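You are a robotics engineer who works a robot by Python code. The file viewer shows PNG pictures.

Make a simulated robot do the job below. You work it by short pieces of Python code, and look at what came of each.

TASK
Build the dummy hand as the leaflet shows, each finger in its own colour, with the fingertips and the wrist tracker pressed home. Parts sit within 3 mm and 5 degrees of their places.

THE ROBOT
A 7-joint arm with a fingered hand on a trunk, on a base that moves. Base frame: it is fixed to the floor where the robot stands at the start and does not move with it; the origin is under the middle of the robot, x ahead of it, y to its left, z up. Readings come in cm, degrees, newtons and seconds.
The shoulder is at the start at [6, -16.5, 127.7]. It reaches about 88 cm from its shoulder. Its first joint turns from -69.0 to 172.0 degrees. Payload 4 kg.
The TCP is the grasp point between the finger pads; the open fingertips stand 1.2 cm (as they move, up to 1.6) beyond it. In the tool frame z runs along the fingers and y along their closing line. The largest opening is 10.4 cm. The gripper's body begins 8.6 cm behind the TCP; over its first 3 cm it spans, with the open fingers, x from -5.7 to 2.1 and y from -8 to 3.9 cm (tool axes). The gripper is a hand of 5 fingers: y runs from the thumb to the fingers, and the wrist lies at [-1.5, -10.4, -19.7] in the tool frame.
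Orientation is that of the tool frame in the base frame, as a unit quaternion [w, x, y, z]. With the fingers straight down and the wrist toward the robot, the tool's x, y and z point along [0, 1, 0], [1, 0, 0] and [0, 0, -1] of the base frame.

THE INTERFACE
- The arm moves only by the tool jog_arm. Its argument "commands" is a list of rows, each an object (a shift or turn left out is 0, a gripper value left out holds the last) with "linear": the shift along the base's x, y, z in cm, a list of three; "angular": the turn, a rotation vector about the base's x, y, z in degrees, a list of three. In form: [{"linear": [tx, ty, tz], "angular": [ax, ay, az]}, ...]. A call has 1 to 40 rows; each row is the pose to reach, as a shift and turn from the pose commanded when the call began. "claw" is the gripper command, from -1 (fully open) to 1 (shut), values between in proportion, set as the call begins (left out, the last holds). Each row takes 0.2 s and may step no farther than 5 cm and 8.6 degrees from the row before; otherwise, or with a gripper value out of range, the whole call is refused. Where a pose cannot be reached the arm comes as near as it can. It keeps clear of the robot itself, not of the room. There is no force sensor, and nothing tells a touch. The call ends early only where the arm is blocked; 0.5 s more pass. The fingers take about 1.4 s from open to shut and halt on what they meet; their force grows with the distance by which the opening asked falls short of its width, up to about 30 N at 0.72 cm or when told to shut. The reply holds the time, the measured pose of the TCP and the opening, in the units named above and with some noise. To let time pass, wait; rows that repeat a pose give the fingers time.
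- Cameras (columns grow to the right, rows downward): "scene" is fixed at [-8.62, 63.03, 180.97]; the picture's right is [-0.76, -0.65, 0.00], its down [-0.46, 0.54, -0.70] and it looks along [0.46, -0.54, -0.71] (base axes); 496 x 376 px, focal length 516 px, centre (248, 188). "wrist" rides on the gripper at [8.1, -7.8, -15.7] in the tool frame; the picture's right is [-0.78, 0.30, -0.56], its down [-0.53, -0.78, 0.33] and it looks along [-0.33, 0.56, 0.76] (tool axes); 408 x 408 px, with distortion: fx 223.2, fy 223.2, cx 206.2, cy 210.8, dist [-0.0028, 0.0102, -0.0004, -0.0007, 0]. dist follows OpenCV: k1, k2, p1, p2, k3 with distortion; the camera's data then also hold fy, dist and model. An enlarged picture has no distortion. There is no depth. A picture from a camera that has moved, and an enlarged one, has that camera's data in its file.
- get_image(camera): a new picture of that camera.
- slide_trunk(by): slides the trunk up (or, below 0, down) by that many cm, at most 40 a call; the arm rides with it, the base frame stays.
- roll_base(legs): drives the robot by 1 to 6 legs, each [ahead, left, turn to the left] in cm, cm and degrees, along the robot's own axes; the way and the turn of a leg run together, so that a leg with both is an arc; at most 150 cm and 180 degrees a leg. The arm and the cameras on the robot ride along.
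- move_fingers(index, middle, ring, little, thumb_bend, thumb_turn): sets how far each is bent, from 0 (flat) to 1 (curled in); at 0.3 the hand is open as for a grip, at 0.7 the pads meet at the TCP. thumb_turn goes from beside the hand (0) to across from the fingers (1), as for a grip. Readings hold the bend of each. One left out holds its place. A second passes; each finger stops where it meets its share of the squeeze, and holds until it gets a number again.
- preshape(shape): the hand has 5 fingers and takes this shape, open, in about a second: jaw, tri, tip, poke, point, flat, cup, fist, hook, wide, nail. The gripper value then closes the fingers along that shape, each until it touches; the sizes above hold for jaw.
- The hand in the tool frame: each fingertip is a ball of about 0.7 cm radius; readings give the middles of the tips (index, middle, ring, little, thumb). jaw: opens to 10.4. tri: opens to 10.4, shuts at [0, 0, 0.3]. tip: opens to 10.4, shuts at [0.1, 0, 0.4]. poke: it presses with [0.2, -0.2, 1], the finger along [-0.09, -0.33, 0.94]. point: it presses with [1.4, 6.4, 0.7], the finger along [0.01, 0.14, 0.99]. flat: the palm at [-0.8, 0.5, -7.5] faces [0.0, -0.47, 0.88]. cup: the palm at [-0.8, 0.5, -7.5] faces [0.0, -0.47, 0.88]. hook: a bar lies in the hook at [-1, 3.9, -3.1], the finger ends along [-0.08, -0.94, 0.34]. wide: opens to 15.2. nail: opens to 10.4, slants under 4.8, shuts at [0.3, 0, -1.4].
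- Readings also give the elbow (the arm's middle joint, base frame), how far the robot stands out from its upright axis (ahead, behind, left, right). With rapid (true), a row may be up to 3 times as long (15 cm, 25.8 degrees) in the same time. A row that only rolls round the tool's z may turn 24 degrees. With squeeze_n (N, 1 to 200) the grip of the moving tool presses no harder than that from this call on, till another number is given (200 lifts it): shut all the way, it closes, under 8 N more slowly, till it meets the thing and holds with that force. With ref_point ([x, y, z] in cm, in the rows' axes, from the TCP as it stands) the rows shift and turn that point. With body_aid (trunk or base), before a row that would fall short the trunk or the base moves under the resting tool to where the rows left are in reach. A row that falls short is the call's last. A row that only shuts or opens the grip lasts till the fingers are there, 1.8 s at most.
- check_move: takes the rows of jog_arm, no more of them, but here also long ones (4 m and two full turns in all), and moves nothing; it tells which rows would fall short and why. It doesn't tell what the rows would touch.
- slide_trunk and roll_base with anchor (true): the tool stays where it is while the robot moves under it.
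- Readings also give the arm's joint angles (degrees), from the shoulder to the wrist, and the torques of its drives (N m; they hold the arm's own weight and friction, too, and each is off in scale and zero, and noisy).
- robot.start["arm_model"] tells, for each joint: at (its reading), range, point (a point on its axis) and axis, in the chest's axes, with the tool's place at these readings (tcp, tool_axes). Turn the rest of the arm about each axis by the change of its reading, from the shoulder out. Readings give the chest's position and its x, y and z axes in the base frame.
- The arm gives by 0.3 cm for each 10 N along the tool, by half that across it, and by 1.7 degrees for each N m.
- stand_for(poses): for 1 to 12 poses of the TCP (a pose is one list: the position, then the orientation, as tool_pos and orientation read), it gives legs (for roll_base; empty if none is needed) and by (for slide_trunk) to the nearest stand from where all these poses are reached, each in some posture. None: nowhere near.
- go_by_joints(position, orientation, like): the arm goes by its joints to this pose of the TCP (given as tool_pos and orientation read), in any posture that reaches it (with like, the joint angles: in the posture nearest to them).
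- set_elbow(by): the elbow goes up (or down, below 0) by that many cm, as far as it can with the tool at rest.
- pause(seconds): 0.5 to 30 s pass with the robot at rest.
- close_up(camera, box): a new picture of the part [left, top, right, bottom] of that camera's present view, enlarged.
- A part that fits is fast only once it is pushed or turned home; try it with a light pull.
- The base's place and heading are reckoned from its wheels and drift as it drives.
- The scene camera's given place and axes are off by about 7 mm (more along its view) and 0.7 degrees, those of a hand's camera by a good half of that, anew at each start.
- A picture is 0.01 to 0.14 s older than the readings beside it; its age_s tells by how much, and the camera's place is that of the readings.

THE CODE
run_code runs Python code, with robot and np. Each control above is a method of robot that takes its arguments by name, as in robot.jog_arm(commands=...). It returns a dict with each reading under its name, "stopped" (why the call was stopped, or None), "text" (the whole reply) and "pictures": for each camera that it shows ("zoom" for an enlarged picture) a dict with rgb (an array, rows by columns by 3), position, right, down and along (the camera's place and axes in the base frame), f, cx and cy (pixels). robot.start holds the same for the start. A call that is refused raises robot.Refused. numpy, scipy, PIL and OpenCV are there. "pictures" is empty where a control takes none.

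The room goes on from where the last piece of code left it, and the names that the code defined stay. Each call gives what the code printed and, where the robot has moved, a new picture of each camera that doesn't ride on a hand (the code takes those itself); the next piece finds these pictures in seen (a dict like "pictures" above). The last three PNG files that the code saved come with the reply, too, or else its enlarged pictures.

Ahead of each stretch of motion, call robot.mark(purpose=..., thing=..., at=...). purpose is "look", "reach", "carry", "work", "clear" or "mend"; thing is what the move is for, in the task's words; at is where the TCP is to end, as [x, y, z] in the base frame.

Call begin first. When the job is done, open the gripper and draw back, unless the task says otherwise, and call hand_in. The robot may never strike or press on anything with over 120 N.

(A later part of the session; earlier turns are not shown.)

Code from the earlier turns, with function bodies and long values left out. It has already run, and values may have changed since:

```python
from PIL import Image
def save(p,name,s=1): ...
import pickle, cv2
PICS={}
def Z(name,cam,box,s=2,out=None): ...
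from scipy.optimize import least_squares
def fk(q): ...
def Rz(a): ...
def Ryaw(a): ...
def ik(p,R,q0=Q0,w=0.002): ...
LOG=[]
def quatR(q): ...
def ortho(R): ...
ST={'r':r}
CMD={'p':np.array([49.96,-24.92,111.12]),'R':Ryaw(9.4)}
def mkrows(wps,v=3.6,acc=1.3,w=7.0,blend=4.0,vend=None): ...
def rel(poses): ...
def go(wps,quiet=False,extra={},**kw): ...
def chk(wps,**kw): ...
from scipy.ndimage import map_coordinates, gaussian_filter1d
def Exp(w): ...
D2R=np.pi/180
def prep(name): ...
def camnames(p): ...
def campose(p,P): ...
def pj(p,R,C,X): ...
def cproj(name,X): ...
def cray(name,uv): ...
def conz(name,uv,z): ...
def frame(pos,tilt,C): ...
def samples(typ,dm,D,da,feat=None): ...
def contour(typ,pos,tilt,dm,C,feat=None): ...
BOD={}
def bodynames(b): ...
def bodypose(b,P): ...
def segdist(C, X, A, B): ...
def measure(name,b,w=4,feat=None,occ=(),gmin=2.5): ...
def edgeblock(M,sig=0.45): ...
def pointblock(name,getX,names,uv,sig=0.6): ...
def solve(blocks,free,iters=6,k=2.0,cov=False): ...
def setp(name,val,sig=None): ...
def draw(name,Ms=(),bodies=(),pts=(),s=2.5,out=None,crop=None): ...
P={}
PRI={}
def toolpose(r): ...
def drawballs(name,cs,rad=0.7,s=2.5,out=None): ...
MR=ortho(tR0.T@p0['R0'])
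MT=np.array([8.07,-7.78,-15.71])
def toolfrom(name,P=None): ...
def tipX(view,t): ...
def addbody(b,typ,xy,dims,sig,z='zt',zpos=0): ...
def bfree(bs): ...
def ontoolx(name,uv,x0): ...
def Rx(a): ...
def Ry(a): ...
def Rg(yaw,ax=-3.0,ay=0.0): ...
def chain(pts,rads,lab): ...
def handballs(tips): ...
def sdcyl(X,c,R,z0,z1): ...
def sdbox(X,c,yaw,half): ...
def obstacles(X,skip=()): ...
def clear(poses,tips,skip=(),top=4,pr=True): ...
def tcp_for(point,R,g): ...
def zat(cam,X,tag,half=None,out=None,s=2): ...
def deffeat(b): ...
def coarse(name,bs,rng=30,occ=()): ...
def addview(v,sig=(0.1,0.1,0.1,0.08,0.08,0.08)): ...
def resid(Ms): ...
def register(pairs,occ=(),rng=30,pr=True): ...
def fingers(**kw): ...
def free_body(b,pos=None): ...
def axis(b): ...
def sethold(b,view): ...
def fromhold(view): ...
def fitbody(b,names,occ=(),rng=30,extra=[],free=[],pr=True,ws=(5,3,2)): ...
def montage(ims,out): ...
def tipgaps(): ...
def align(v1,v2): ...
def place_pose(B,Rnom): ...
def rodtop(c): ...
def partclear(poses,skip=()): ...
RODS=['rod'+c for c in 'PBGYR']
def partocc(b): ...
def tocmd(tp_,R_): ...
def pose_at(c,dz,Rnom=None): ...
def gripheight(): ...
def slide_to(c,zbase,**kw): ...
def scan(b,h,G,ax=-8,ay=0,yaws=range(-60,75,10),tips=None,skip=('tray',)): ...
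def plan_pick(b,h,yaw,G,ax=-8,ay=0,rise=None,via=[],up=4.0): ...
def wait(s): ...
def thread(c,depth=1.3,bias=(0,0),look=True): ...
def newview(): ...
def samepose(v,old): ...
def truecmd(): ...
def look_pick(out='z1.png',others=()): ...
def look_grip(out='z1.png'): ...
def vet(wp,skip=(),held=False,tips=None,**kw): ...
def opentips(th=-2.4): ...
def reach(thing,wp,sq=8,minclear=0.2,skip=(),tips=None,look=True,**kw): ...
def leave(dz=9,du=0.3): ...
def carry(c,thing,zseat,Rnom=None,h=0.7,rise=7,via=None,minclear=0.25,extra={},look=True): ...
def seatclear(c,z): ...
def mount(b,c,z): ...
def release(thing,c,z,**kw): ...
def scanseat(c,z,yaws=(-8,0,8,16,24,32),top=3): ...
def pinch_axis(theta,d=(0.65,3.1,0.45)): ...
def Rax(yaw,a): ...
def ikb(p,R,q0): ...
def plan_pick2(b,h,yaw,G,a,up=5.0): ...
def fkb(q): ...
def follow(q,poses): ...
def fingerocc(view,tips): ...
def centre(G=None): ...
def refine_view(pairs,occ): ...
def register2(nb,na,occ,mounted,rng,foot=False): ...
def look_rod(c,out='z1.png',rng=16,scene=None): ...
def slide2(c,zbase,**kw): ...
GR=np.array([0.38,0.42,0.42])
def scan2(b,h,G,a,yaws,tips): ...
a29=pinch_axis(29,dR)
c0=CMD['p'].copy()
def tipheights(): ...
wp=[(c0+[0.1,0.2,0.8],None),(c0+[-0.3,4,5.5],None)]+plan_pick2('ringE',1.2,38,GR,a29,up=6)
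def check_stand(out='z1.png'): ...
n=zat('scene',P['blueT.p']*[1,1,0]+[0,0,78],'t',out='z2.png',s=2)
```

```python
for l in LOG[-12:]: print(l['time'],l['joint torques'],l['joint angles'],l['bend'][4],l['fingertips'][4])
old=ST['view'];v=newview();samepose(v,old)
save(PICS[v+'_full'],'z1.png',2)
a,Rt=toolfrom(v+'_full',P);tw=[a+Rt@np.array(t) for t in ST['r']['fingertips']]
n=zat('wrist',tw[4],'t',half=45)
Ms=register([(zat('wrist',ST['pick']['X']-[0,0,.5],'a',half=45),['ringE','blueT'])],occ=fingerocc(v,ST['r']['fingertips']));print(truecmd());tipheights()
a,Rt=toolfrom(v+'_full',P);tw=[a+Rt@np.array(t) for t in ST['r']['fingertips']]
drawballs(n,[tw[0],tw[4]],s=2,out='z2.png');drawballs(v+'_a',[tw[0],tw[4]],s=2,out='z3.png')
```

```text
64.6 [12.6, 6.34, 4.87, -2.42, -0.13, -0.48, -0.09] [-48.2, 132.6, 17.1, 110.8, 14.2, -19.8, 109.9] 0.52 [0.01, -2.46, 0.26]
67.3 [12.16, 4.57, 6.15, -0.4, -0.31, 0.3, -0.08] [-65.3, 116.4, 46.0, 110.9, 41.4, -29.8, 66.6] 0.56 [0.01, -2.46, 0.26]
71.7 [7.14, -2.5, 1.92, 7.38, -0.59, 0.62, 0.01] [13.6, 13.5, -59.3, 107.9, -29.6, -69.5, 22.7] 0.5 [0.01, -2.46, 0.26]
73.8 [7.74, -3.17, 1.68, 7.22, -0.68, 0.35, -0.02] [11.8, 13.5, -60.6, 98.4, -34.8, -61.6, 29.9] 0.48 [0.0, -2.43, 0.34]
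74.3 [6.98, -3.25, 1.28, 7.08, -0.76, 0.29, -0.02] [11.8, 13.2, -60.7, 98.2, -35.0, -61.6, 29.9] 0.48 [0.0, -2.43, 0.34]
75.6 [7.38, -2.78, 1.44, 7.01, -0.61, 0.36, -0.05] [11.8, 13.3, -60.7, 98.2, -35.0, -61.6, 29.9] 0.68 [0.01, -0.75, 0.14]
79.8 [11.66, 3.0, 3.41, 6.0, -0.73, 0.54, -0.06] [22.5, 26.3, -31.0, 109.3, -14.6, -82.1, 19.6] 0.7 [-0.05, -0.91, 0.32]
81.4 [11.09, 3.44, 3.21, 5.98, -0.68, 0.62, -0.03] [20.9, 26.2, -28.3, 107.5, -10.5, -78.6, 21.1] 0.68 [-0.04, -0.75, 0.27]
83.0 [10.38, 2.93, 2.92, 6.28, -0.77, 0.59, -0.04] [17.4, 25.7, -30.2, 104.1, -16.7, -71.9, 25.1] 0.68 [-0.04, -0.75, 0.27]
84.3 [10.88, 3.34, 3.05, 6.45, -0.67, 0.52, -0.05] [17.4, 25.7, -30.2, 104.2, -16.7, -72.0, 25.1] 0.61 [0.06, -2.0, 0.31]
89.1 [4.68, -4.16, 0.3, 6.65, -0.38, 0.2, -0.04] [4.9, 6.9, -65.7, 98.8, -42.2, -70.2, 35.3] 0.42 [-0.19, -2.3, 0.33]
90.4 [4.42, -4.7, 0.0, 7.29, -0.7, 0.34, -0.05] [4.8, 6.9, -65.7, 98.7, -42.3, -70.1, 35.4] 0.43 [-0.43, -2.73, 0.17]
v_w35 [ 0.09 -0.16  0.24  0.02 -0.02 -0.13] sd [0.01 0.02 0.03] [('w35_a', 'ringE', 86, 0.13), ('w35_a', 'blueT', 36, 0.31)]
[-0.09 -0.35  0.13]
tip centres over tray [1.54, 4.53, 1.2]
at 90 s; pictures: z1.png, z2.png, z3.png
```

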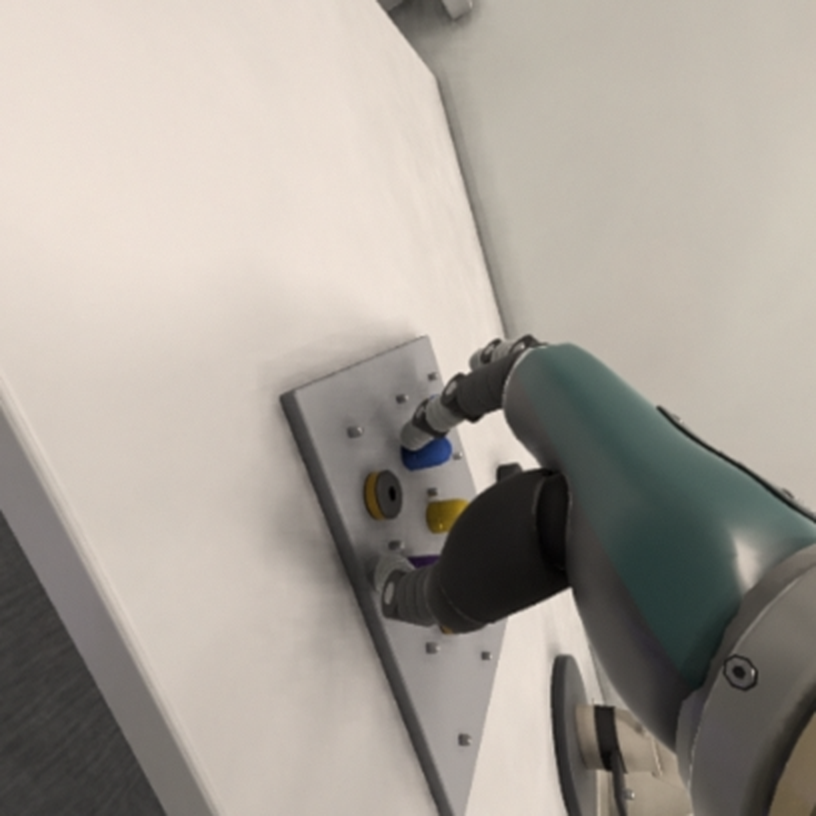

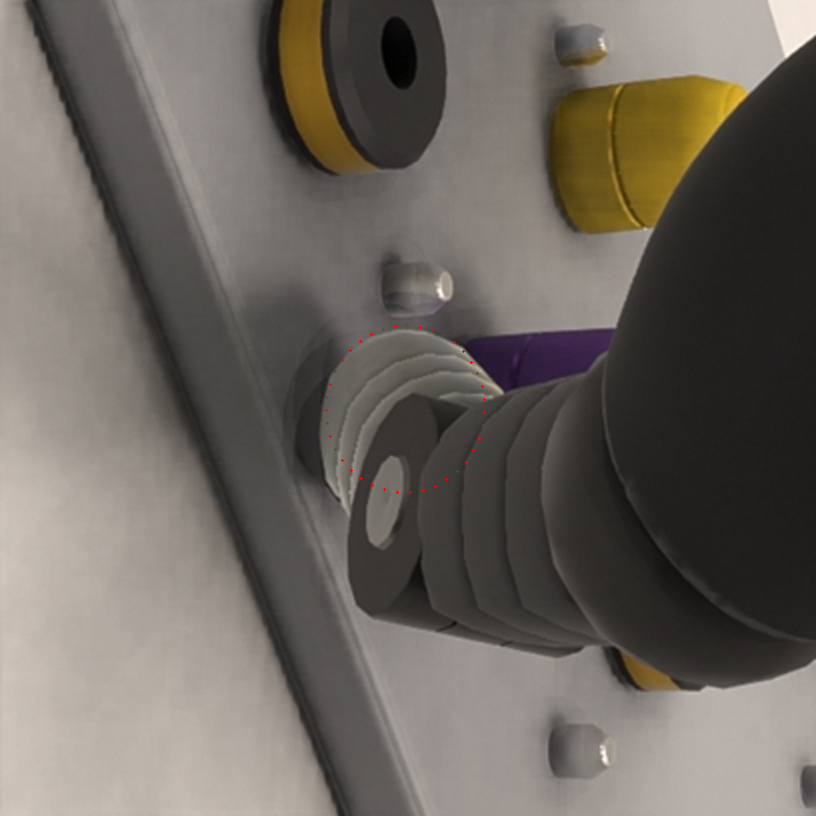

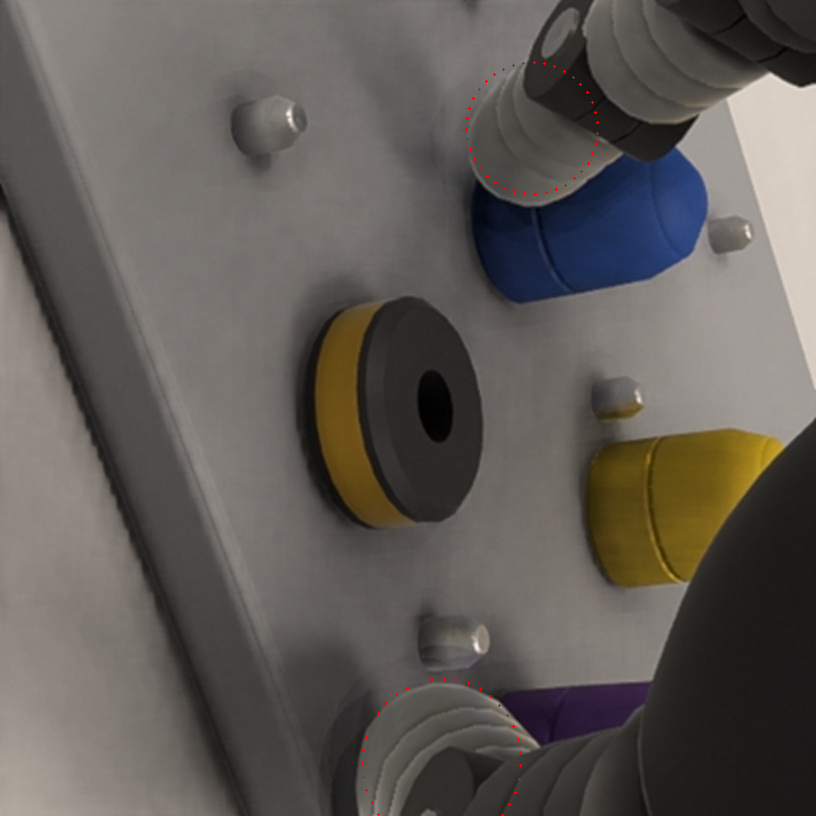

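```python
import os;print(os.listdir('.'))
# fingertip readings for each stored wrist picture
VT={'w2_d':7.2,'w3_a':8.7,'w4_a':9.9,'w5_a':12.8,'w9_a':23.4,'w10_a':24.7,'w12_a':29.9,'w15_a':38.4,'w17_a':43.3,'w21_a':52.6,'w23_a':58.2,'w26_c':71.7,'w27_a':73.8,'w29_a':75.6,'w30_a':79.8,'w32_a':81.4,'w34_a':89.1,'w35_a':90.4,'w35_t':90.4}
def tipsat(t): return np.array([l for l in LOG if abs(l['time']-t)<0.06][0]['fingertips'])
def fitball(name,i,tips,arc):
    p=prep(name);d=P['wrist'];Rc=MR@Exp(d[3:]*D2R);Cc=MT+MR@d[:3]
    c=(tips[i]-Cc)@Rc;u0=np.array([p['cx']+p['f']*c[0]/c[2],p['cy']+p['f']*c[1]/c[2]])
    img=np.asarray(p['rgb'],np.float32);x=np.r_[c/np.linalg.norm(c),0.7/np.linalg.norm(c)]
    for w in (7,4,3):
        dd=x[:3]/np.linalg.norm(x[:3]);e1=np.cross([0,1.,0],dd);e1/=np.linalg.norm(e1);e2=np.cross(dd,e1);rays=[];us=[]
        for an in np.linspace(arc[0],arc[1],30)*D2R:
            e=np.cos(an)*e1+np.sin(an)*e2;s=np.arange(-w-2,w+2.01,0.25)/p['f']
            Q=dd[None]+(x[3]+s)[:,None]*e;U=np.stack([p['cx']+p['f']*Q[:,0]/Q[:,2],p['cy']+p['f']*Q[:,1]/Q[:,2]],1)
            if U.min()<2 or U.max()>405: continue
            pr=np.stack([map_coordinates(img[:,:,k],[U[:,1]-.5,U[:,0]-.5],order=1) for k in range(3)],-1)
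            g=np.linalg.norm(gaussian_filter1d(pr,3,axis=0,order=1,mode='nearest'),axis=1);j=8+g[8:-8].argmax()
            if g[j]*4>3: rays.append(Q[j]/np.linalg.norm(Q[j]));us.append(U[j])
        if len(rays)<10: return None
        rays=np.array(rays)
        f=lambda y:(np.linalg.norm(np.cross(rays,np.r_[y[0],y[1],x[2]]/np.linalg.norm(np.r_[y[0],y[1],x[2]])),axis=1)-y[2])*p['f']
        s_=least_squares(f,[x[0],x[1],x[3]],loss='cauchy',f_scale=0.4,x_scale=1e-3);x=np.array([s_.x[0],s_.x[1],x[2],s_.x[2]])
    dd=x[:3]/np.linalg.norm(x[:3]);L=np.linalg.norm(c)
    return dict(dir=dd,rad=x[3]*L,off=(dd*L-c),res=np.median(np.abs(s_.fun)),n=len(rays),us=us,tip=tips[i])
FITS=[]
for n,t in VT.items():
    tips=tipsat(t)
    for i,arc in ((0,(45,205)),(1,(35,195)),(4,(175,300))):
        if tips[i][1]>5: continue
        r_=fitball(n,i,tips,arc)
        if r_ is not None and r_['res']<0.45: FITS.append((n,i,r_));print(n,i,tips[i],'rad %.3f'%r_['rad'],'off',r_['off'][:2].round(3).tolist(),'res %.2f'%r_['res'],r_['n'])
a,Rt=toolfrom('w34_a',P);drawballs('s34_t',[a+Rt@t for t in tipsat(89.1)],s=2,out='z1.png')
```

```text
['now.json', '.link', 'lib3.py', '.new', 'lib4.py', '.mark', '.shown', 'z3.png', 'z1.png', 'lib.py', 'lib2.py', 'printed.txt', 'pics', 'z2.png']
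w2_d 0 [0.55 2.65 0.57] rad 0.657 off [-0.008, -0.003] res 0.22 30
w2_d 1 [-1.01  2.46  0.4 ] rad 0.690 off [0.071, 0.023] res 0.31 30
w2_d 4 [ 0.07 -2.58  0.24] rad 0.762 off [-0.018, 0.072] res 0.23 30
w3_a 0 [0.55 2.65 0.57] rad 0.682 off [-0.002, -0.015] res 0.20 30
w3_a 1 [-1.01  2.46  0.4 ] rad 0.691 off [0.09, 0.041] res 0.23 30
w3_a 4 [ 0.07 -2.58  0.24] rad 0.756 off [-0.021, 0.069] res 0.27 30
w4_a 0 [0.81 2.25 0.59] rad 0.503 off [-0.154, 0.247] res 0.37 28
w4_a 1 [-1.14  1.75  0.5 ] rad 0.734 off [0.024, 0.085] res 0.28 23
w4_a 4 [ 0.04 -0.8   0.17] rad 0.724 off [-0.024, 0.048] res 0.23 30
w5_a 0 [0.69 2.44 0.62] rad 0.483 off [-0.209, 0.14] res 0.30 21
w5_a 1 [-1.09  1.87  0.7 ] rad 0.732 off [-0.025, 0.04] res 0.25 22
w9_a 0 [0.62 3.3  0.53] rad 0.677 off [0.01, 0.098] res 0.19 30
w9_a 1 [-1.1   3.01  0.37] rad 0.702 off [-0.0, 0.127] res 0.24 30
w9_a 4 [ 0.05 -2.56  0.38] rad 0.761 off [0.067, 0.059] res 0.21 30
w10_a 0 [0.81 2.73 0.46] rad 0.675 off [0.009, 0.172] res 0.13 30
w10_a 1 [-1.21  2.39  0.44] rad 0.652 off [0.011, 0.07] res 0.26 18
w10_a 4 [-0.11 -1.44  0.3 ] rad 0.759 off [0.025, -0.043] res 0.23 30
w12_a 0 [0.8  2.4  0.54] rad 0.526 off [-0.119, 0.168] res 0.44 30
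w12_a 1 [-1.18  2.31  0.52] rad 0.742 off [-0.002, 0.035] res 0.42 22
w12_a 4 [ 0.05 -0.48  0.01] rad 0.750 off [-0.08, -0.049] res 0.23 30
w15_a 0 [0.6  2.75 0.37] rad 0.651 off [-0.02, 0.097] res 0.22 30
w15_a 1 [-1.1   2.79  0.42] rad 0.652 off [0.054, 0.033] res 0.26 18
w15_a 4 [ 0.16 -2.42  0.28] rad 0.753 off [0.105, 0.009] res 0.22 30
w17_a 0 [0.72 2.22 0.7 ] rad 0.577 off [-0.008, 0.078] res 0.36 30
w17_a 1 [-1.17  2.23  0.68] rad 0.641 off [0.125, -0.063] res 0.30 22
w17_a 4 [-0.06 -0.49  0.13] rad 0.750 off [-0.071, -0.05] res 0.24 30
w21_a 0 [0.62 2.73 0.42] rad 0.677 off [0.054, 0.03] res 0.20 30
w21_a 4 [ 0.06 -2.4   0.24] rad 0.758 off [0.02, 0.027] res 0.19 30
w23_a 4 [-0.05 -0.75  0.1 ] rad 0.750 off [-0.048, -0.036] res 0.24 30
w26_c 0 [0.61 2.94 0.48] rad 0.660 off [0.006, 0.12] res 0.24 30
w26_c 4 [ 0.01 -2.46  0.26] rad 0.764 off [0.044, 0.026] res 0.38 30
w27_a 0 [0.61 2.94 0.48] rad 0.660 off [0.003, 0.121] res 0.17 30
w27_a 4 [ 0.   -2.43  0.34] rad 0.766 off [0.056, 0.003] res 0.18 30
w29_a 0 [0.84 2.31 0.57] rad 0.583 off [-0.02, 0.12] res 0.25 20
w29_a 4 [ 0.01 -0.75  0.14] rad 0.730 off [-0.036, 0.058] res 0.43 30
w30_a 0 [0.65 2.1  0.68] rad 0.583 off [-0.087, 0.054] res 0.30 18
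w32_a 0 [0.65 2.1  0.68] rad 0.895 off [0.23, 0.014] res 0.31 17
w32_a 4 [-0.04 -0.75  0.27] rad 0.798 off [0.025, 0.148] res 0.31 30
w34_a 0 [0.53 3.81 0.74] rad 0.656 off [-0.017, 0.03] res 0.39 30
w34_a 4 [-0.19 -2.3   0.33] rad 0.745 off [0.005, 0.016] res 0.19 30
w35_a 4 [-0.43 -2.73  0.17] rad 0.742 off [-0.001, 0.069] res 0.12 30
w35_t 4 [-0.43 -2.73  0.17] rad 0.742 off [-0.003, 0.067] res 0.21 30
at 90 s; pictures: z1.png
```

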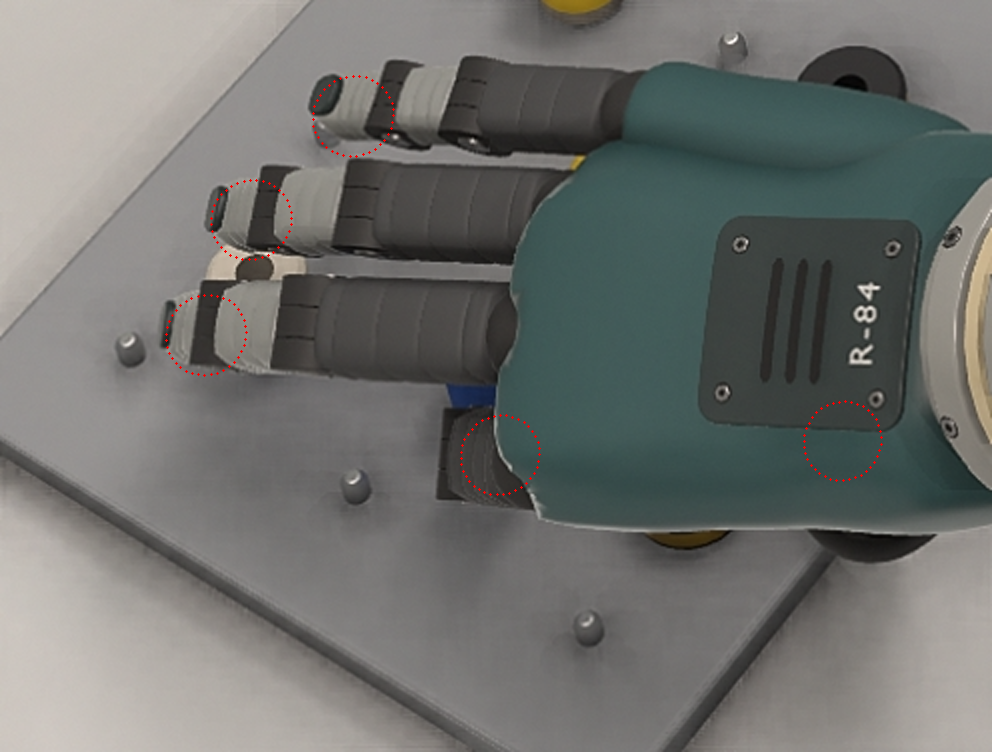

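```python
L=sorted(os.listdir('pics'));print(len(L),L[:40])
```

```text
392 ['000_scene.json', '000_scene.png', '000_wrist.json', '000_wrist.png', '001_scene.json', '001_scene.png', '002_zoom.json', '002_zoom.png', '003_zoom.json', '003_zoom.png', '004_zoom.json', '004_zoom.png', '005_zoom.json', '005_zoom.png', '006_zoom.json', '006_zoom.png', '007_zoom.json', '007_zoom.png', '008_zoom.json', '008_zoom.png', '009_zoom.json', '009_zoom.png', '010_wrist.json', '010_wrist.png', '011_zoom.json', '011_zoom.png', '012_zoom.json', '012_zoom.png', '013_zoom.json', '013_zoom.png', '014_zoom.json', '014_zoom.png', '015_zoom.json', '015_zoom.png', '016_zoom.json', '016_zoom.png', '017_zoom.json', '017_zoom.png', '019_scene.json', '019_scene.png']
at 90 s; pictures: none, as the robot has not moved
```

```python
wl=[f for f in L if f.endswith('_wrist.png')][:7];print(wl)
ims=[np.asarray(Image.open('pics/'+f).convert('RGB'),np.float32) for f in wl]
avg=np.mean(ims[2:6],axis=0)
K=np.array([[223.2,0,205.7],[0,223.2,210.3],[0,0,1]])
def und(im): return cv2.undistort(im,K,np.array([-0.0028,0.0102,-0.0004,-0.0007,0]))
tj=np.array(robot.start['fingertips']);d=P['wrist'];Rc=MR@Exp(d[3:]*D2R);Cc=MT+MR@d[:3]
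outs=[]
for im in (und(ims[1]),und(avg)):
    for i in (0,4):
        c=(tj[i]-Cc)@Rc;u=np.array([206.2+223.2*c[0]/c[2],210.8+223.2*c[1]/c[2]]);x0,y0=int(u[0])-20,int(u[1])-20
        big=cv2.resize(im[y0:y0+40,x0:x0+40],None,fx=8,fy=8,interpolation=cv2.INTER_CUBIC).clip(0,255).astype(np.uint8)
        dd=c/np.linalg.norm(c);e1=np.cross([0,1.,0],dd);e1/=np.linalg.norm(e1);e2=np.cross(dd,e1)
        for an in np.linspace(0,6.28,30):
            q=c+(0.67 if i==0 else 0.755)*(np.cos(an)*e1+np.sin(an)*e2);w=np.array([206.2+223.2*q[0]/q[2],210.8+223.2*q[1]/q[2]])
            cv2.circle(big,(int((w[0]-x0)*8),int((w[1]-y0)*8)),1,(255,0,0),-1)
        outs.append(big);print(i,u,np.linalg.norm(c))
montage(outs,'z1.png')
```

```text
['000_wrist.png', '010_wrist.png', '021_wrist.png', '023_wrist.png', '024_wrist.png', '025_wrist.png', '026_wrist.png']
0 [214.87 200.05] 22.351735301687647
4 [177.53 326.67] 18.17884612865956
0 [214.87 200.05] 22.351735301687647
4 [177.53 326.67] 18.17884612865956
at 90 s; pictures: z1.png
```

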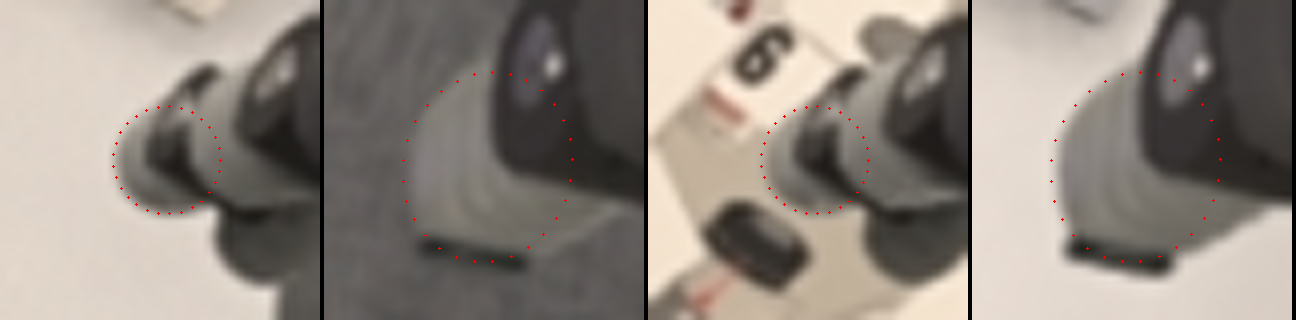

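```python
robot.mark(purpose='mend',thing='joint ring for the thumb',at=[float(x) for x in CMD['p']+[0,0,0.5]])
r=go([(CMD['p']+[0,0,0.5],None)],v=1,acc=1);print(r['joint torques'])
r=wait(1.0);print(r['joint torques'])
```

```text
t 91.2 rows 2 pos [45.45, 29.54, 79.03] err [-0.08 -0.13 -0.13] rerr [-0.24  0.28 -0.05] q [4.8, 6.9, -65.6, 99.7, -42.0, -70.7, 34.6] trunk [-77.2, 13.8] 
   tips [[0.63, 3.82, 0.67], [-1.07, 9.21, -0.7], [-3.1, 8.67, -1.31], [-4.93, 7.06, -2.95], [-0.23, -3.23, 0.12]] [0.45, 0.1, 0.1, 0.1, 0.43, 1.0]
[4.37, -4.71, 0.27, 7.18, -0.73, 0.34, -0.06]
t 92.2 open 5.64 tips [[0.63, 3.82, 0.67], [-1.07, 9.21, -0.7], [-3.1, 8.67, -1.31], [-4.93, 7.06, -2.95], [-0.23, -3.23, 0.12]] [0.45, 0.1, 0.1, 0.1, 0.42, 1.0]
[4.81, -5.13, 0.26, 7.45, -0.73, 0.36, -0.05]
at 92 s; pictures: scene
```

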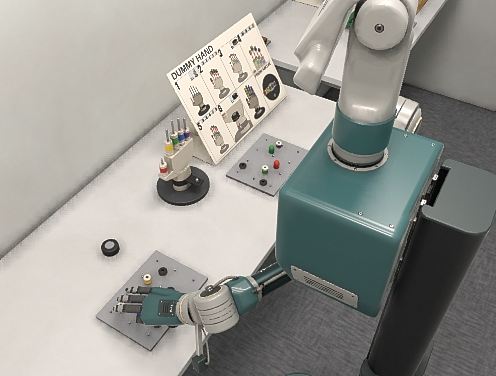

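```python
robot.mark(purpose='reach',thing='joint ring for the thumb',at=[float(x) for x in CMD['p']+[0,0,-0.4]])
r=fingers(index=0.54,thumb_bend=0.645)
look_pick(others=['blueT']);tipheights()
```

```text
t 93.4 open 3.21 tips [[0.59, 3.36, 0.58], [-1.07, 9.21, -0.7], [-3.1, 8.67, -1.31], [-4.93, 7.06, -2.95], [0.19, -1.14, -0.03]] [0.48, 0.1, 0.1, 0.1, 0.63, 1.0] None
v_w36 [ 0.09 -0.12  0.19 -0.01  0.05 -0.18] sd [0.02 0.02 0.03] [('w36_a', 'ringE', 78, 0.17), ('w36_a', 'blueT', 36, 0.18)]
part in tool [0.69 0.44 0.94] wanted [0.38 0.42 0.42] true-cmd [-0.13 -0.37  0.2 ]
tip centres over tray [2.12, 5.09, 1.97]
at 93 s; pictures: scene, z1.png
```

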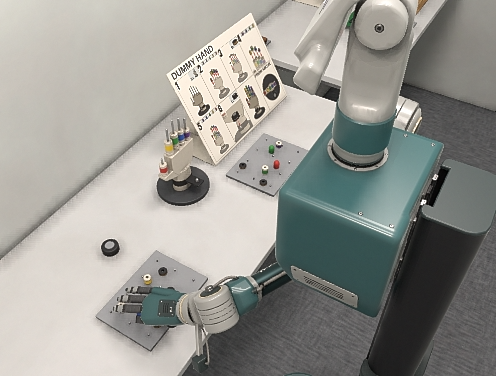

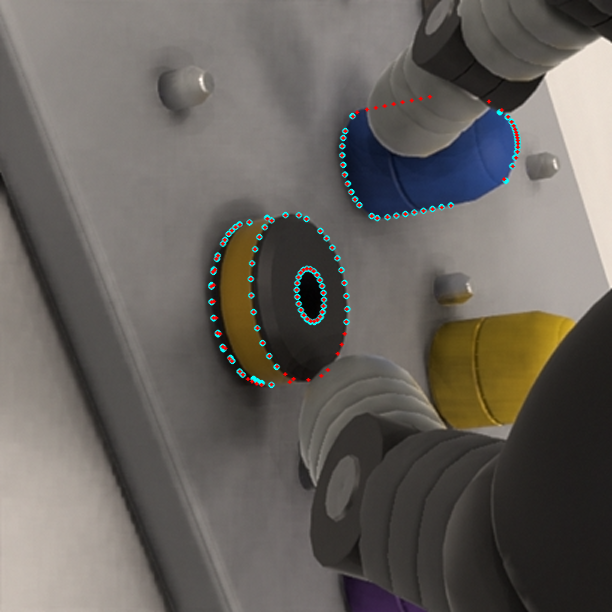

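```python
def ring_pose(b,R,th,ix,hth=1.25,gap=1.93):
    pos,_=bodypose(b,P);d=(R@(np.array(ix)-th))*[1,1,0];d/=np.linalg.norm(d)
    T_=pos-d*gap+[0,0,hth];return T_-R@th
def ring_report(b,ix):
    a,Rt=toolfrom(ST['view']+'_full',P);pos,_=bodypose(b,P);t=np.array(ST['r']['fingertips'])
    th=a+Rt@t[4]-pos;i0=a+Rt@t[0]-pos;i1=a+Rt@np.array(ix)-pos;d=(i1-th)[:2];d/=np.linalg.norm(d);n=np.array([-d[1],d[0]])
    print('thumb: dist %.2f h %.2f | index now: dist %.2f h %.2f | index end h %.2f | side offset %.2f'%(np.hypot(*th[:2]),th[2],np.hypot(*i0[:2]),i0[2],i1[2],th[:2]@n))
IX=[0.76,2.25,0.6]
a,Rt=toolfrom(ST['view']+'_full',P)
tp=ring_pose('ringE',Rt,np.array(ST['r']['fingertips'][4]),IX,hth=1.27);d=tp-a;print(d)
r=go([(CMD['p']+d*[1,1,0.3],None),(CMD['p']+d,None)],v=0.4,acc=0.4,blend=0.1,extra={'squeeze_n':5});print(r['joint torques'])
look_pick(others=['blueT']);ring_report('ringE',IX)
```

```text
[-0.04 -0.2  -0.7 ]
t 94.5 rows 3 pos [45.34, 29.31, 78.47] err [-0.14 -0.17  0.02] rerr [-0.39  0.23 -0.08] q [4.6, 7.1, -65.6, 98.8, -42.4, -69.8, 35.5] trunk [-77.2, 13.8] 
   tips [[0.59, 3.36, 0.58], [-1.07, 9.21, -0.7], [-3.1, 8.67, -1.31], [-4.93, 7.06, -2.95], [-0.07, -1.4, 0.25]] [0.48, 0.1, 0.1, 0.1, 0.64, 1.0]
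[3.86, -5.1, -0.02, 6.5, -0.6, 0.32, 0.02]
v_w37 [ 0.09 -0.18  0.18  0.    0.   -0.19] sd [0.02 0.02 0.03] [('w37_a', 'ringE', 81, 0.16), ('w37_a', 'blueT', 30, 0.21)]
part in tool [0.51 0.65 0.33] wanted [0.38 0.42 0.42] true-cmd [-0.07 -0.32  0.24]
thumb: dist 2.14 h 1.14 | index now: dist 2.70 h 1.47 | index end h 1.16 | side offset -0.16
at 94 s; pictures: scene, z1.png
```

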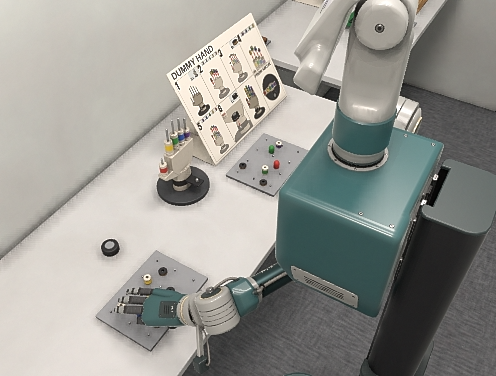

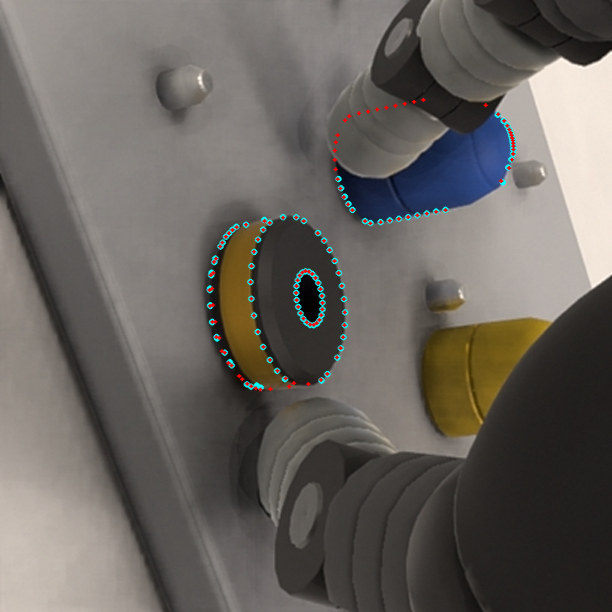

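```python
r=fingers(index=0.7,thumb_bend=0.675);r=wait(1.5)
look_grip()
```

```text
t 95.7 open 2.36 tips [[0.74, 2.96, 0.6], [-1.07, 9.21, -0.7], [-3.1, 8.67, -1.31], [-4.93, 7.06, -2.95], [0.11, -0.91, 0.08]] [0.52, 0.1, 0.1, 0.1, 0.65, 1.0] None
t 97.2 open 1.76 tips [[0.66, 2.43, 0.58], [-1.07, 9.21, -0.7], [-3.1, 8.67, -1.31], [-4.93, 7.06, -2.95], [0.09, -0.87, 0.1]] [0.55, 0.1, 0.1, 0.1, 0.67, 1.0]
ringE [45.83 30.03 77.25] tilt [0.95 1.1 ] sd [0.04 0.01 0.02] [0.21 0.24] [('w38_a', 'ringE', 74, 0.09)]
moved [0.05 0.16 0.15]
in tool: base [1.07 0.59 1.23] axis [-0.442, 0.218, -0.87]
  finger 0 height 1.15 radial 1.63  finger 1 height 4.51 radial 7.89  finger 4 height 1.1 radial 1.78
at 97 s; pictures: scene, z1.png
```

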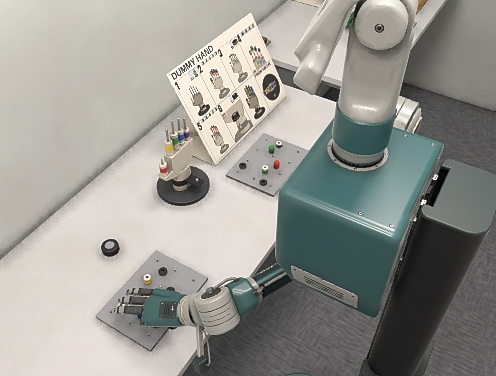

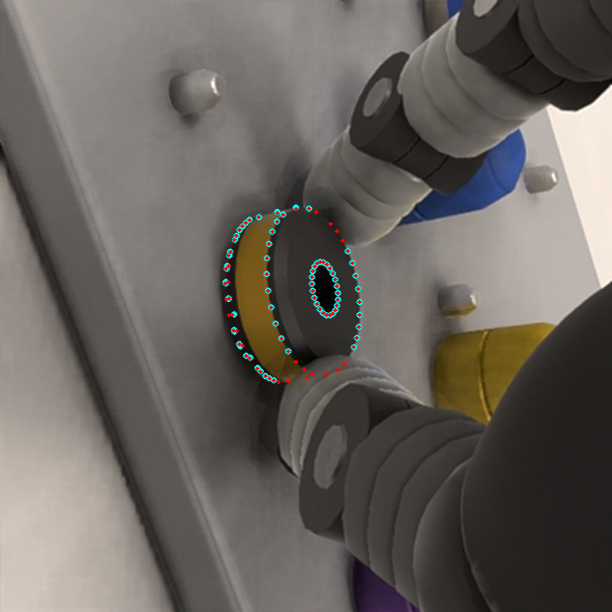

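```python
def look_hand(out='z1.png'):
    b=ST['hold'][0];h0=ST['hold'];v=newview();fromhold(v);occ=fingerocc(v,ST['r']['fingertips'])
    n=zat('wrist',P[b+'.p']+axis(b)*P[BOD[b]['dims']][1]/2,'a',half=40)
    Ms=fitbody(b,[n],occ,rng=20);sethold(b,v);tipgaps();print('slip',ST['hold'][1]-h0[1],'turn',np.degrees(np.arccos(min(1,ST['hold'][2]@h0[2]))).round(1))
    if out: draw(n,Ms,out=out,s=1.5)
robot.mark(purpose='carry',thing='joint ring for the thumb',at=[70.5,1.5,91.8])
r=go([(CMD['p']+[0,0,2],None)],v=0.7,acc=0.4)
look_hand()
```

```text
t 98.5 rows 5 pos [45.29, 29.57, 80.54] err [-0.19  0.09  0.09] rerr [-0.29  0.18 -0.05] q [5.4, 7.2, -66.0, 102.3, -41.0, -73.0, 33.2] trunk [-77.2, 13.8] 
   tips [[0.66, 2.43, 0.58], [-1.07, 9.21, -0.7], [-3.1, 8.67, -1.31], [-4.93, 7.06, -2.95], [0.04, -0.75, 0.26]] [0.55, 0.1, 0.1, 0.1, 0.68, 1.0]
ringE [45.86 30.2  79.03] tilt [0.12 0.79] sd [0.03 0.01 0.02] [0.19 0.22] [('w39_a', 'ringE', 73, 0.17)]
in tool: base [1.04 0.63 1.31] axis [-0.439, 0.203, -0.876]
  finger 0 height 1.17 radial 1.6  finger 1 height 4.42 radial 7.91  finger 4 height 1.08 radial 1.68
slip [-0.03  0.04  0.07] turn 1.0
at 99 s; pictures: scene, z1.png
```

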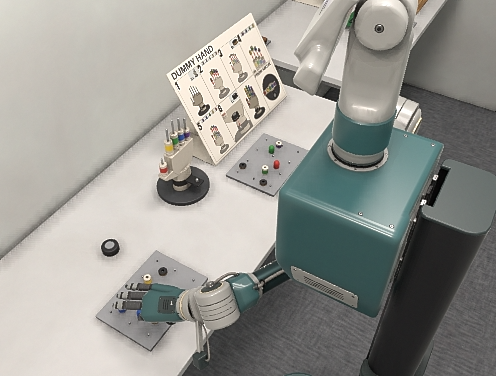

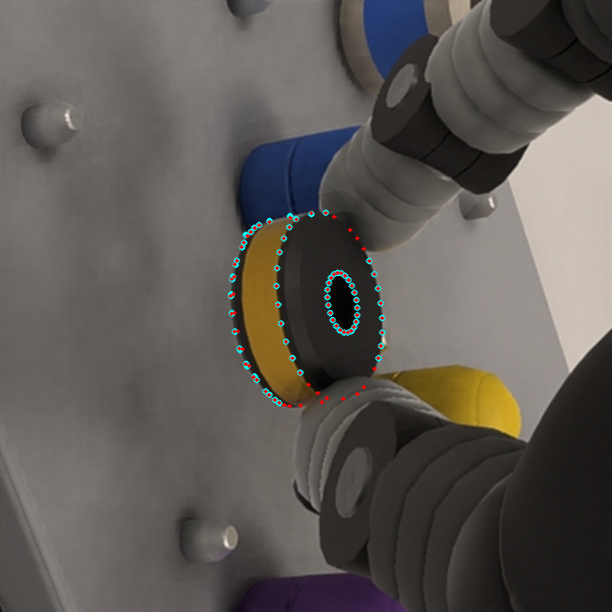

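```python
OFF=np.array([-0.2,-0.25,0.1])
def stacktop(c):
    return max([P['rod'+c+'.p'][2]]+[PRI[m+'.p'][0][2]+P[BOD[m]['dims']][1] for m in BOD if BOD[m].get('on')==c])
carry('R','joint ring for the thumb',stacktop('R'),Rnom=Ryaw(10),rise=5)
```

```text
tool tilt [-12.58 -26.01  -1.96]
clear [('yellowL', (1.42, 'thumb')), ('rodR', (1.54, 'thumb')), ('blueT', (1.6, 'index')), ('knuckle', (1.97, 'thumb')), ('dummy', (2.07, 'thumb'))]
part clear [('rodR', 0.27), ('yellowL', 1.19), ('knuckle', 1.47)]
17 every row is in reach
at seat:clear [('dummy', (0.49, 'thumb')), ('redL', (0.56, 'thumb')), ('rodR', (0.61, 'index')), ('rodY', (1.04, 'little')), ('knuckle', (1.33, 'thumb'))]
t 102.7 rows 17 pos [70.38, 1.2, 94.36] err [-0.11 -0.11  0.05] rerr [-0.1   0.07  0.19] q [20.2, 24.9, -26.2, 108.2, -10.5, -79.1, 18.5] trunk [-77.2, 13.8] 
   tips [[0.66, 2.43, 0.58], [-1.07, 9.21, -0.7], [-3.1, 8.67, -1.31], [-4.93, 7.06, -2.95], [0.04, -0.75, 0.26]] [0.55, 0.1, 0.1, 0.1, 0.68, 1.0]
v_w40 [-0.09 -0.31  0.01 -0.07  0.07 -0.04] sd [0.03 0.03 0.03] n 153 worst [('w40_a', 'redL', 48, 0.23), ('w40_b', 'redL', 48, 0.19)]
ringE [71.19  1.56 92.76] tilt [0.16 0.31] sd [0.03 0.02 0.02] [0.24 0.21] [('w40_a', 'ringE', 75, 0.15)]
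in tool: base [1.03 0.64 1.35] axis [-0.437, 0.205, -0.876]
  finger 0 height 1.2 radial 1.57  finger 1 height 4.47 radial 7.87  finger 4 height 1.1 radial 1.7
true-cmd [-0.18 -0.28 -0.04]  BASE-RODTOP [ 0.05 -0.06  0.53] tilt [0.16 0.31]
at 103 s; pictures: scene, z1.png
```

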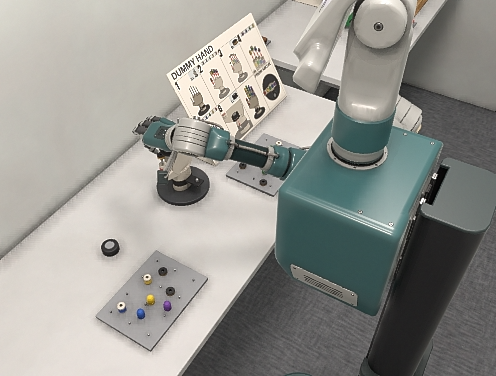

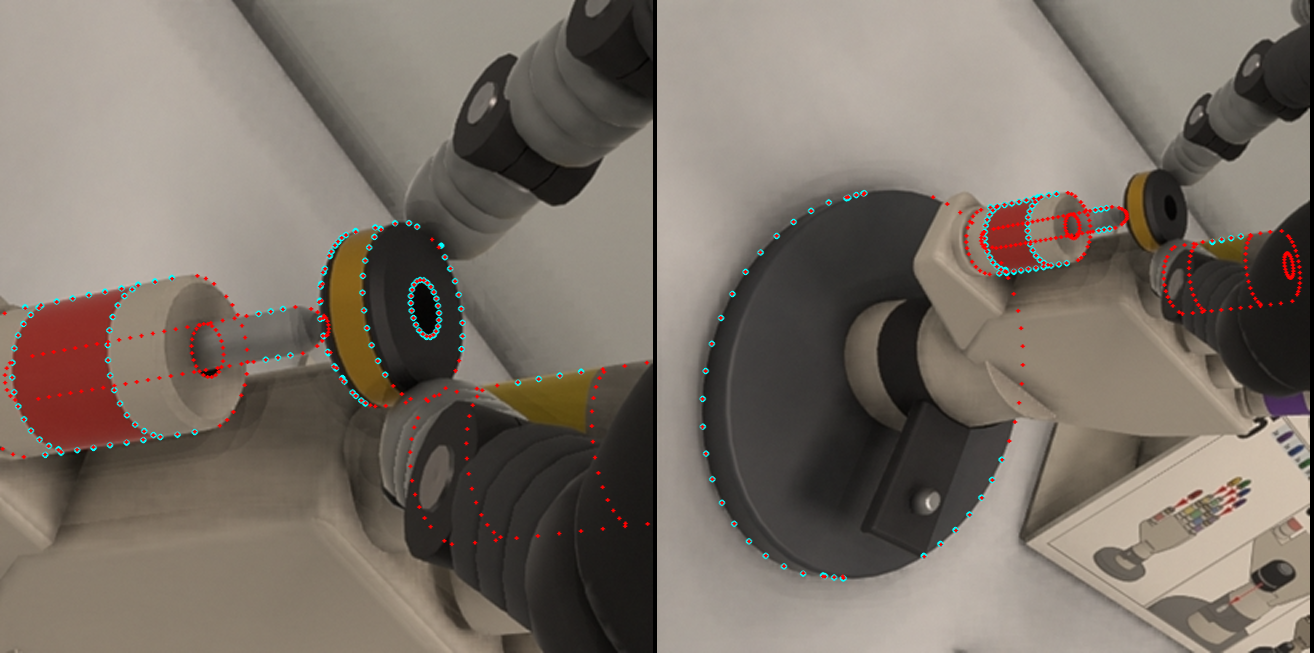

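```python
thread('R',depth=rodtop('R')[2]-stacktop('R')-0.15);print('above seat',P['ringE.p'][2]-stacktop('R'))
```

```text
t 104.0 rows 5 pos [70.31, 1.25, 92.11] err [-0.13 -0.11 -0.06] rerr [-0.15 -0.03 -0.17] q [18.5, 24.3, -26.5, 106.2, -12.5, -76.1, 20.5] trunk [-77.2, 13.8] 
   tips [[0.73, 2.14, 0.62], [-1.07, 9.21, -0.7], [-3.1, 8.67, -1.31], [-4.93, 7.06, -2.95], [-0.13, -0.49, 0.13]] [0.56, 0.1, 0.1, 0.1, 0.68, 1.0]
v_w41 [ 0.01 -0.21  0.16 -0.1   0.08 -0.05] sd [0.04 0.04 0.03] n 131 worst [('w41_a', 'redL', 47, 0.24), ('w41_b', 'redL', 47, 0.22)]
ringE [71.2   1.52 90.54] tilt [-5.53  3.86] sd [0.06 0.05 0.04] [0.54 0.68] [('w41_a', 'ringE', 43, 0.29)]
in tool: base [1.02 0.61 1.56] axis [-0.364, 0.128, -0.923]
  finger 0 height 1.17 radial 1.39  finger 1 height 3.95 radial 8.23  finger 4 height 1.6 radial 1.43
true-cmd [-0.16 -0.27  0.05]  BASE-RODTOP [ 0.06 -0.09 -1.69] tilt [-5.53  3.86]
above seat 0.04926971744065156
at 105 s; pictures: scene, z1.png
```

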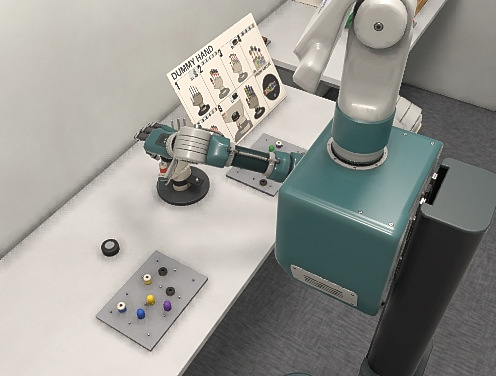

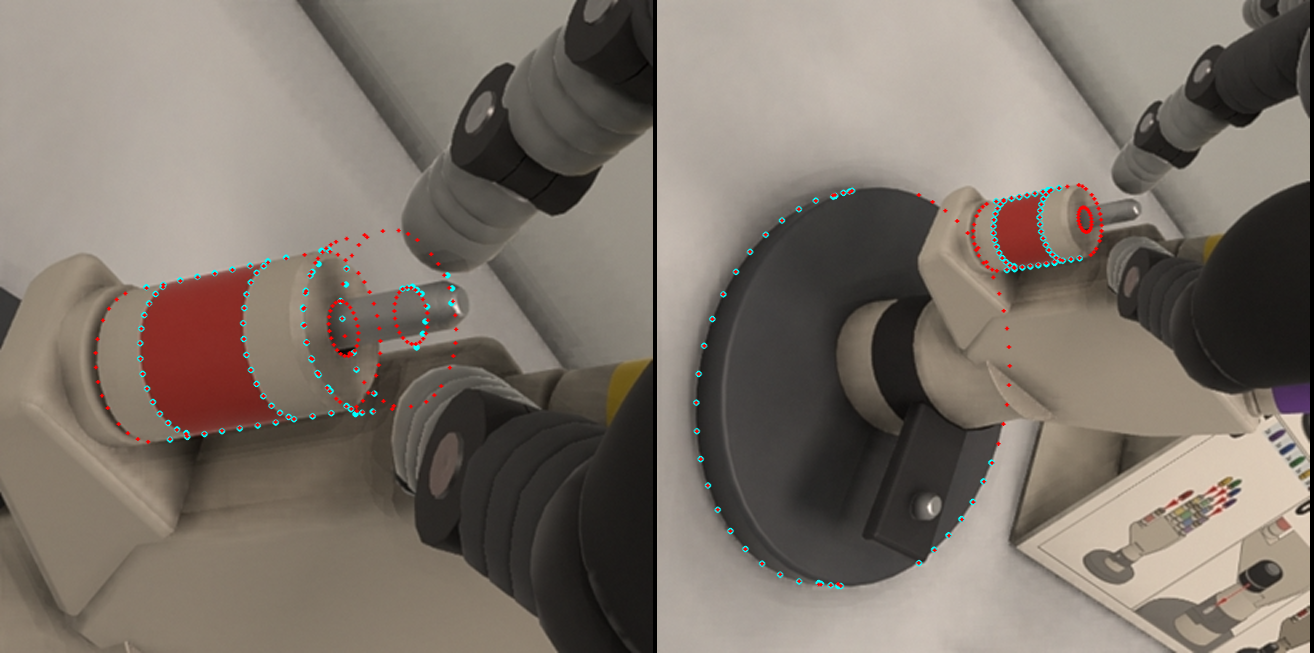

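```python
Z('tmp','scene',[90,110,280,254],2.2,'z1.png')
r=robot.get_image(camera='wrist');save(r['pictures']['wrist'],'z2.png',2.2)
r=robot.get_image(camera='scene');save(r['pictures']['scene'],'z3.png',2.2)
```

```text
at 106 s; pictures: z1.png, z2.png, z3.png
```

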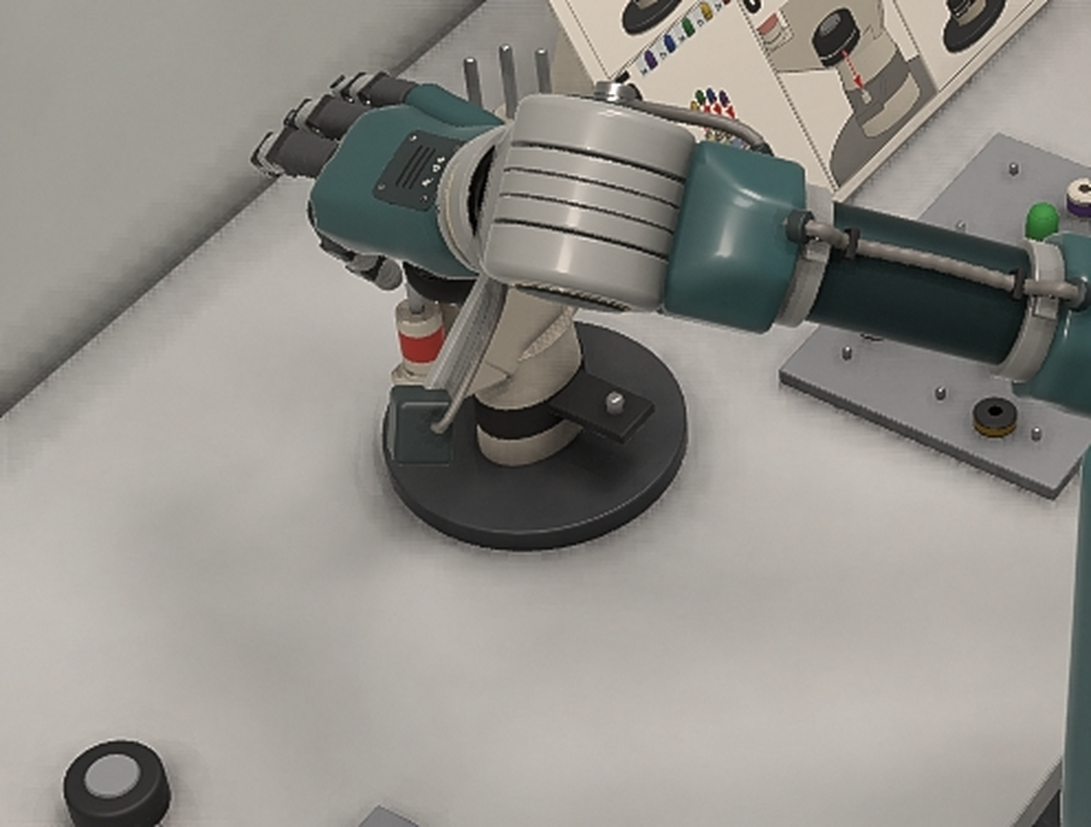

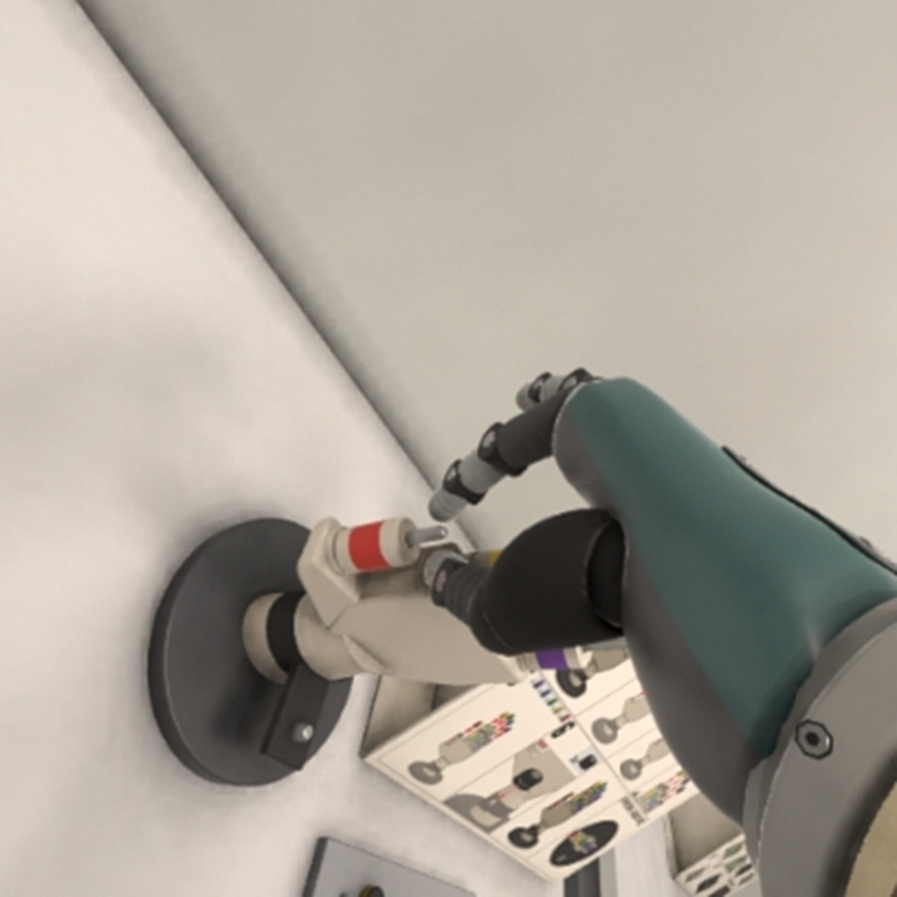

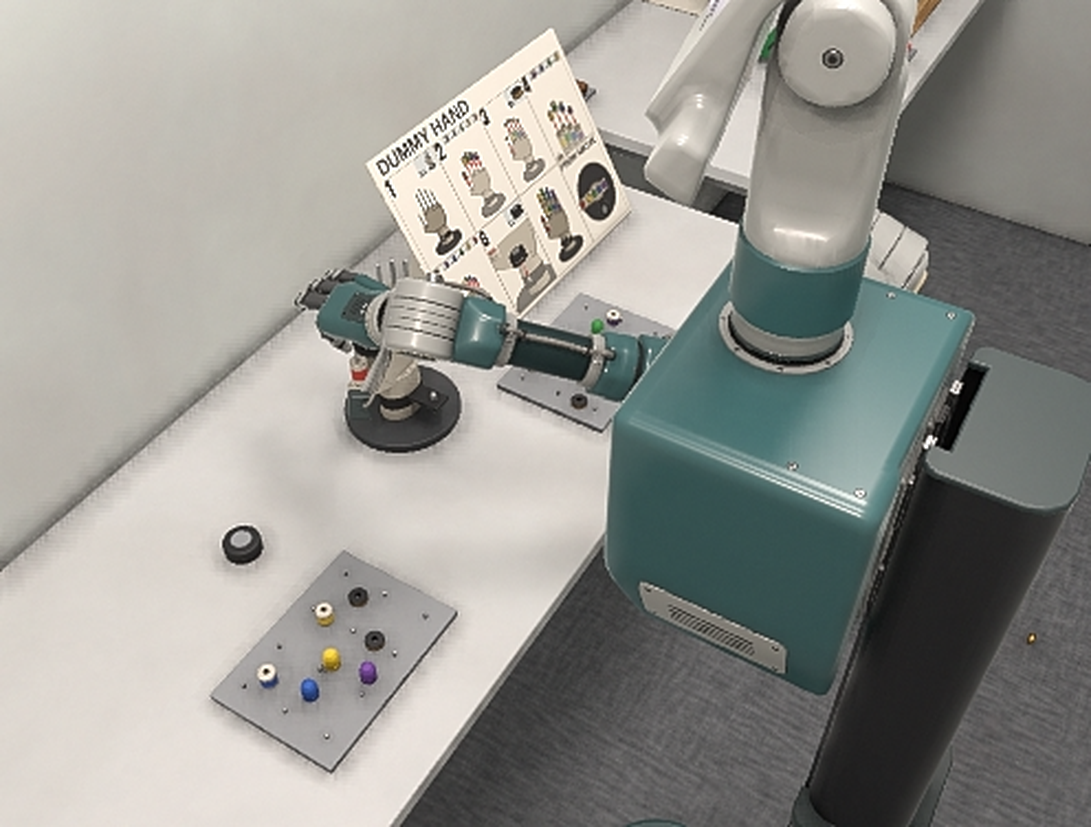

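```python
ims=[]
for k in range(3):
    r=robot.get_image(camera='scene');im=np.asarray(r['pictures']['scene']['rgb']).astype(np.uint8);ims.append(cv2.resize(im[200:376,376:496],None,fx=3,fy=3,interpolation=cv2.INTER_CUBIC))
montage(ims,'z1.png')
Z('tmp','scene',[414,258,496,320],2,'z2.png')
print(conz('s_full',(468.6,289.5),1.0))
```

```text
[ -1.8 -85.5   1. ]
at 106 s; pictures: z1.png, z2.png
```

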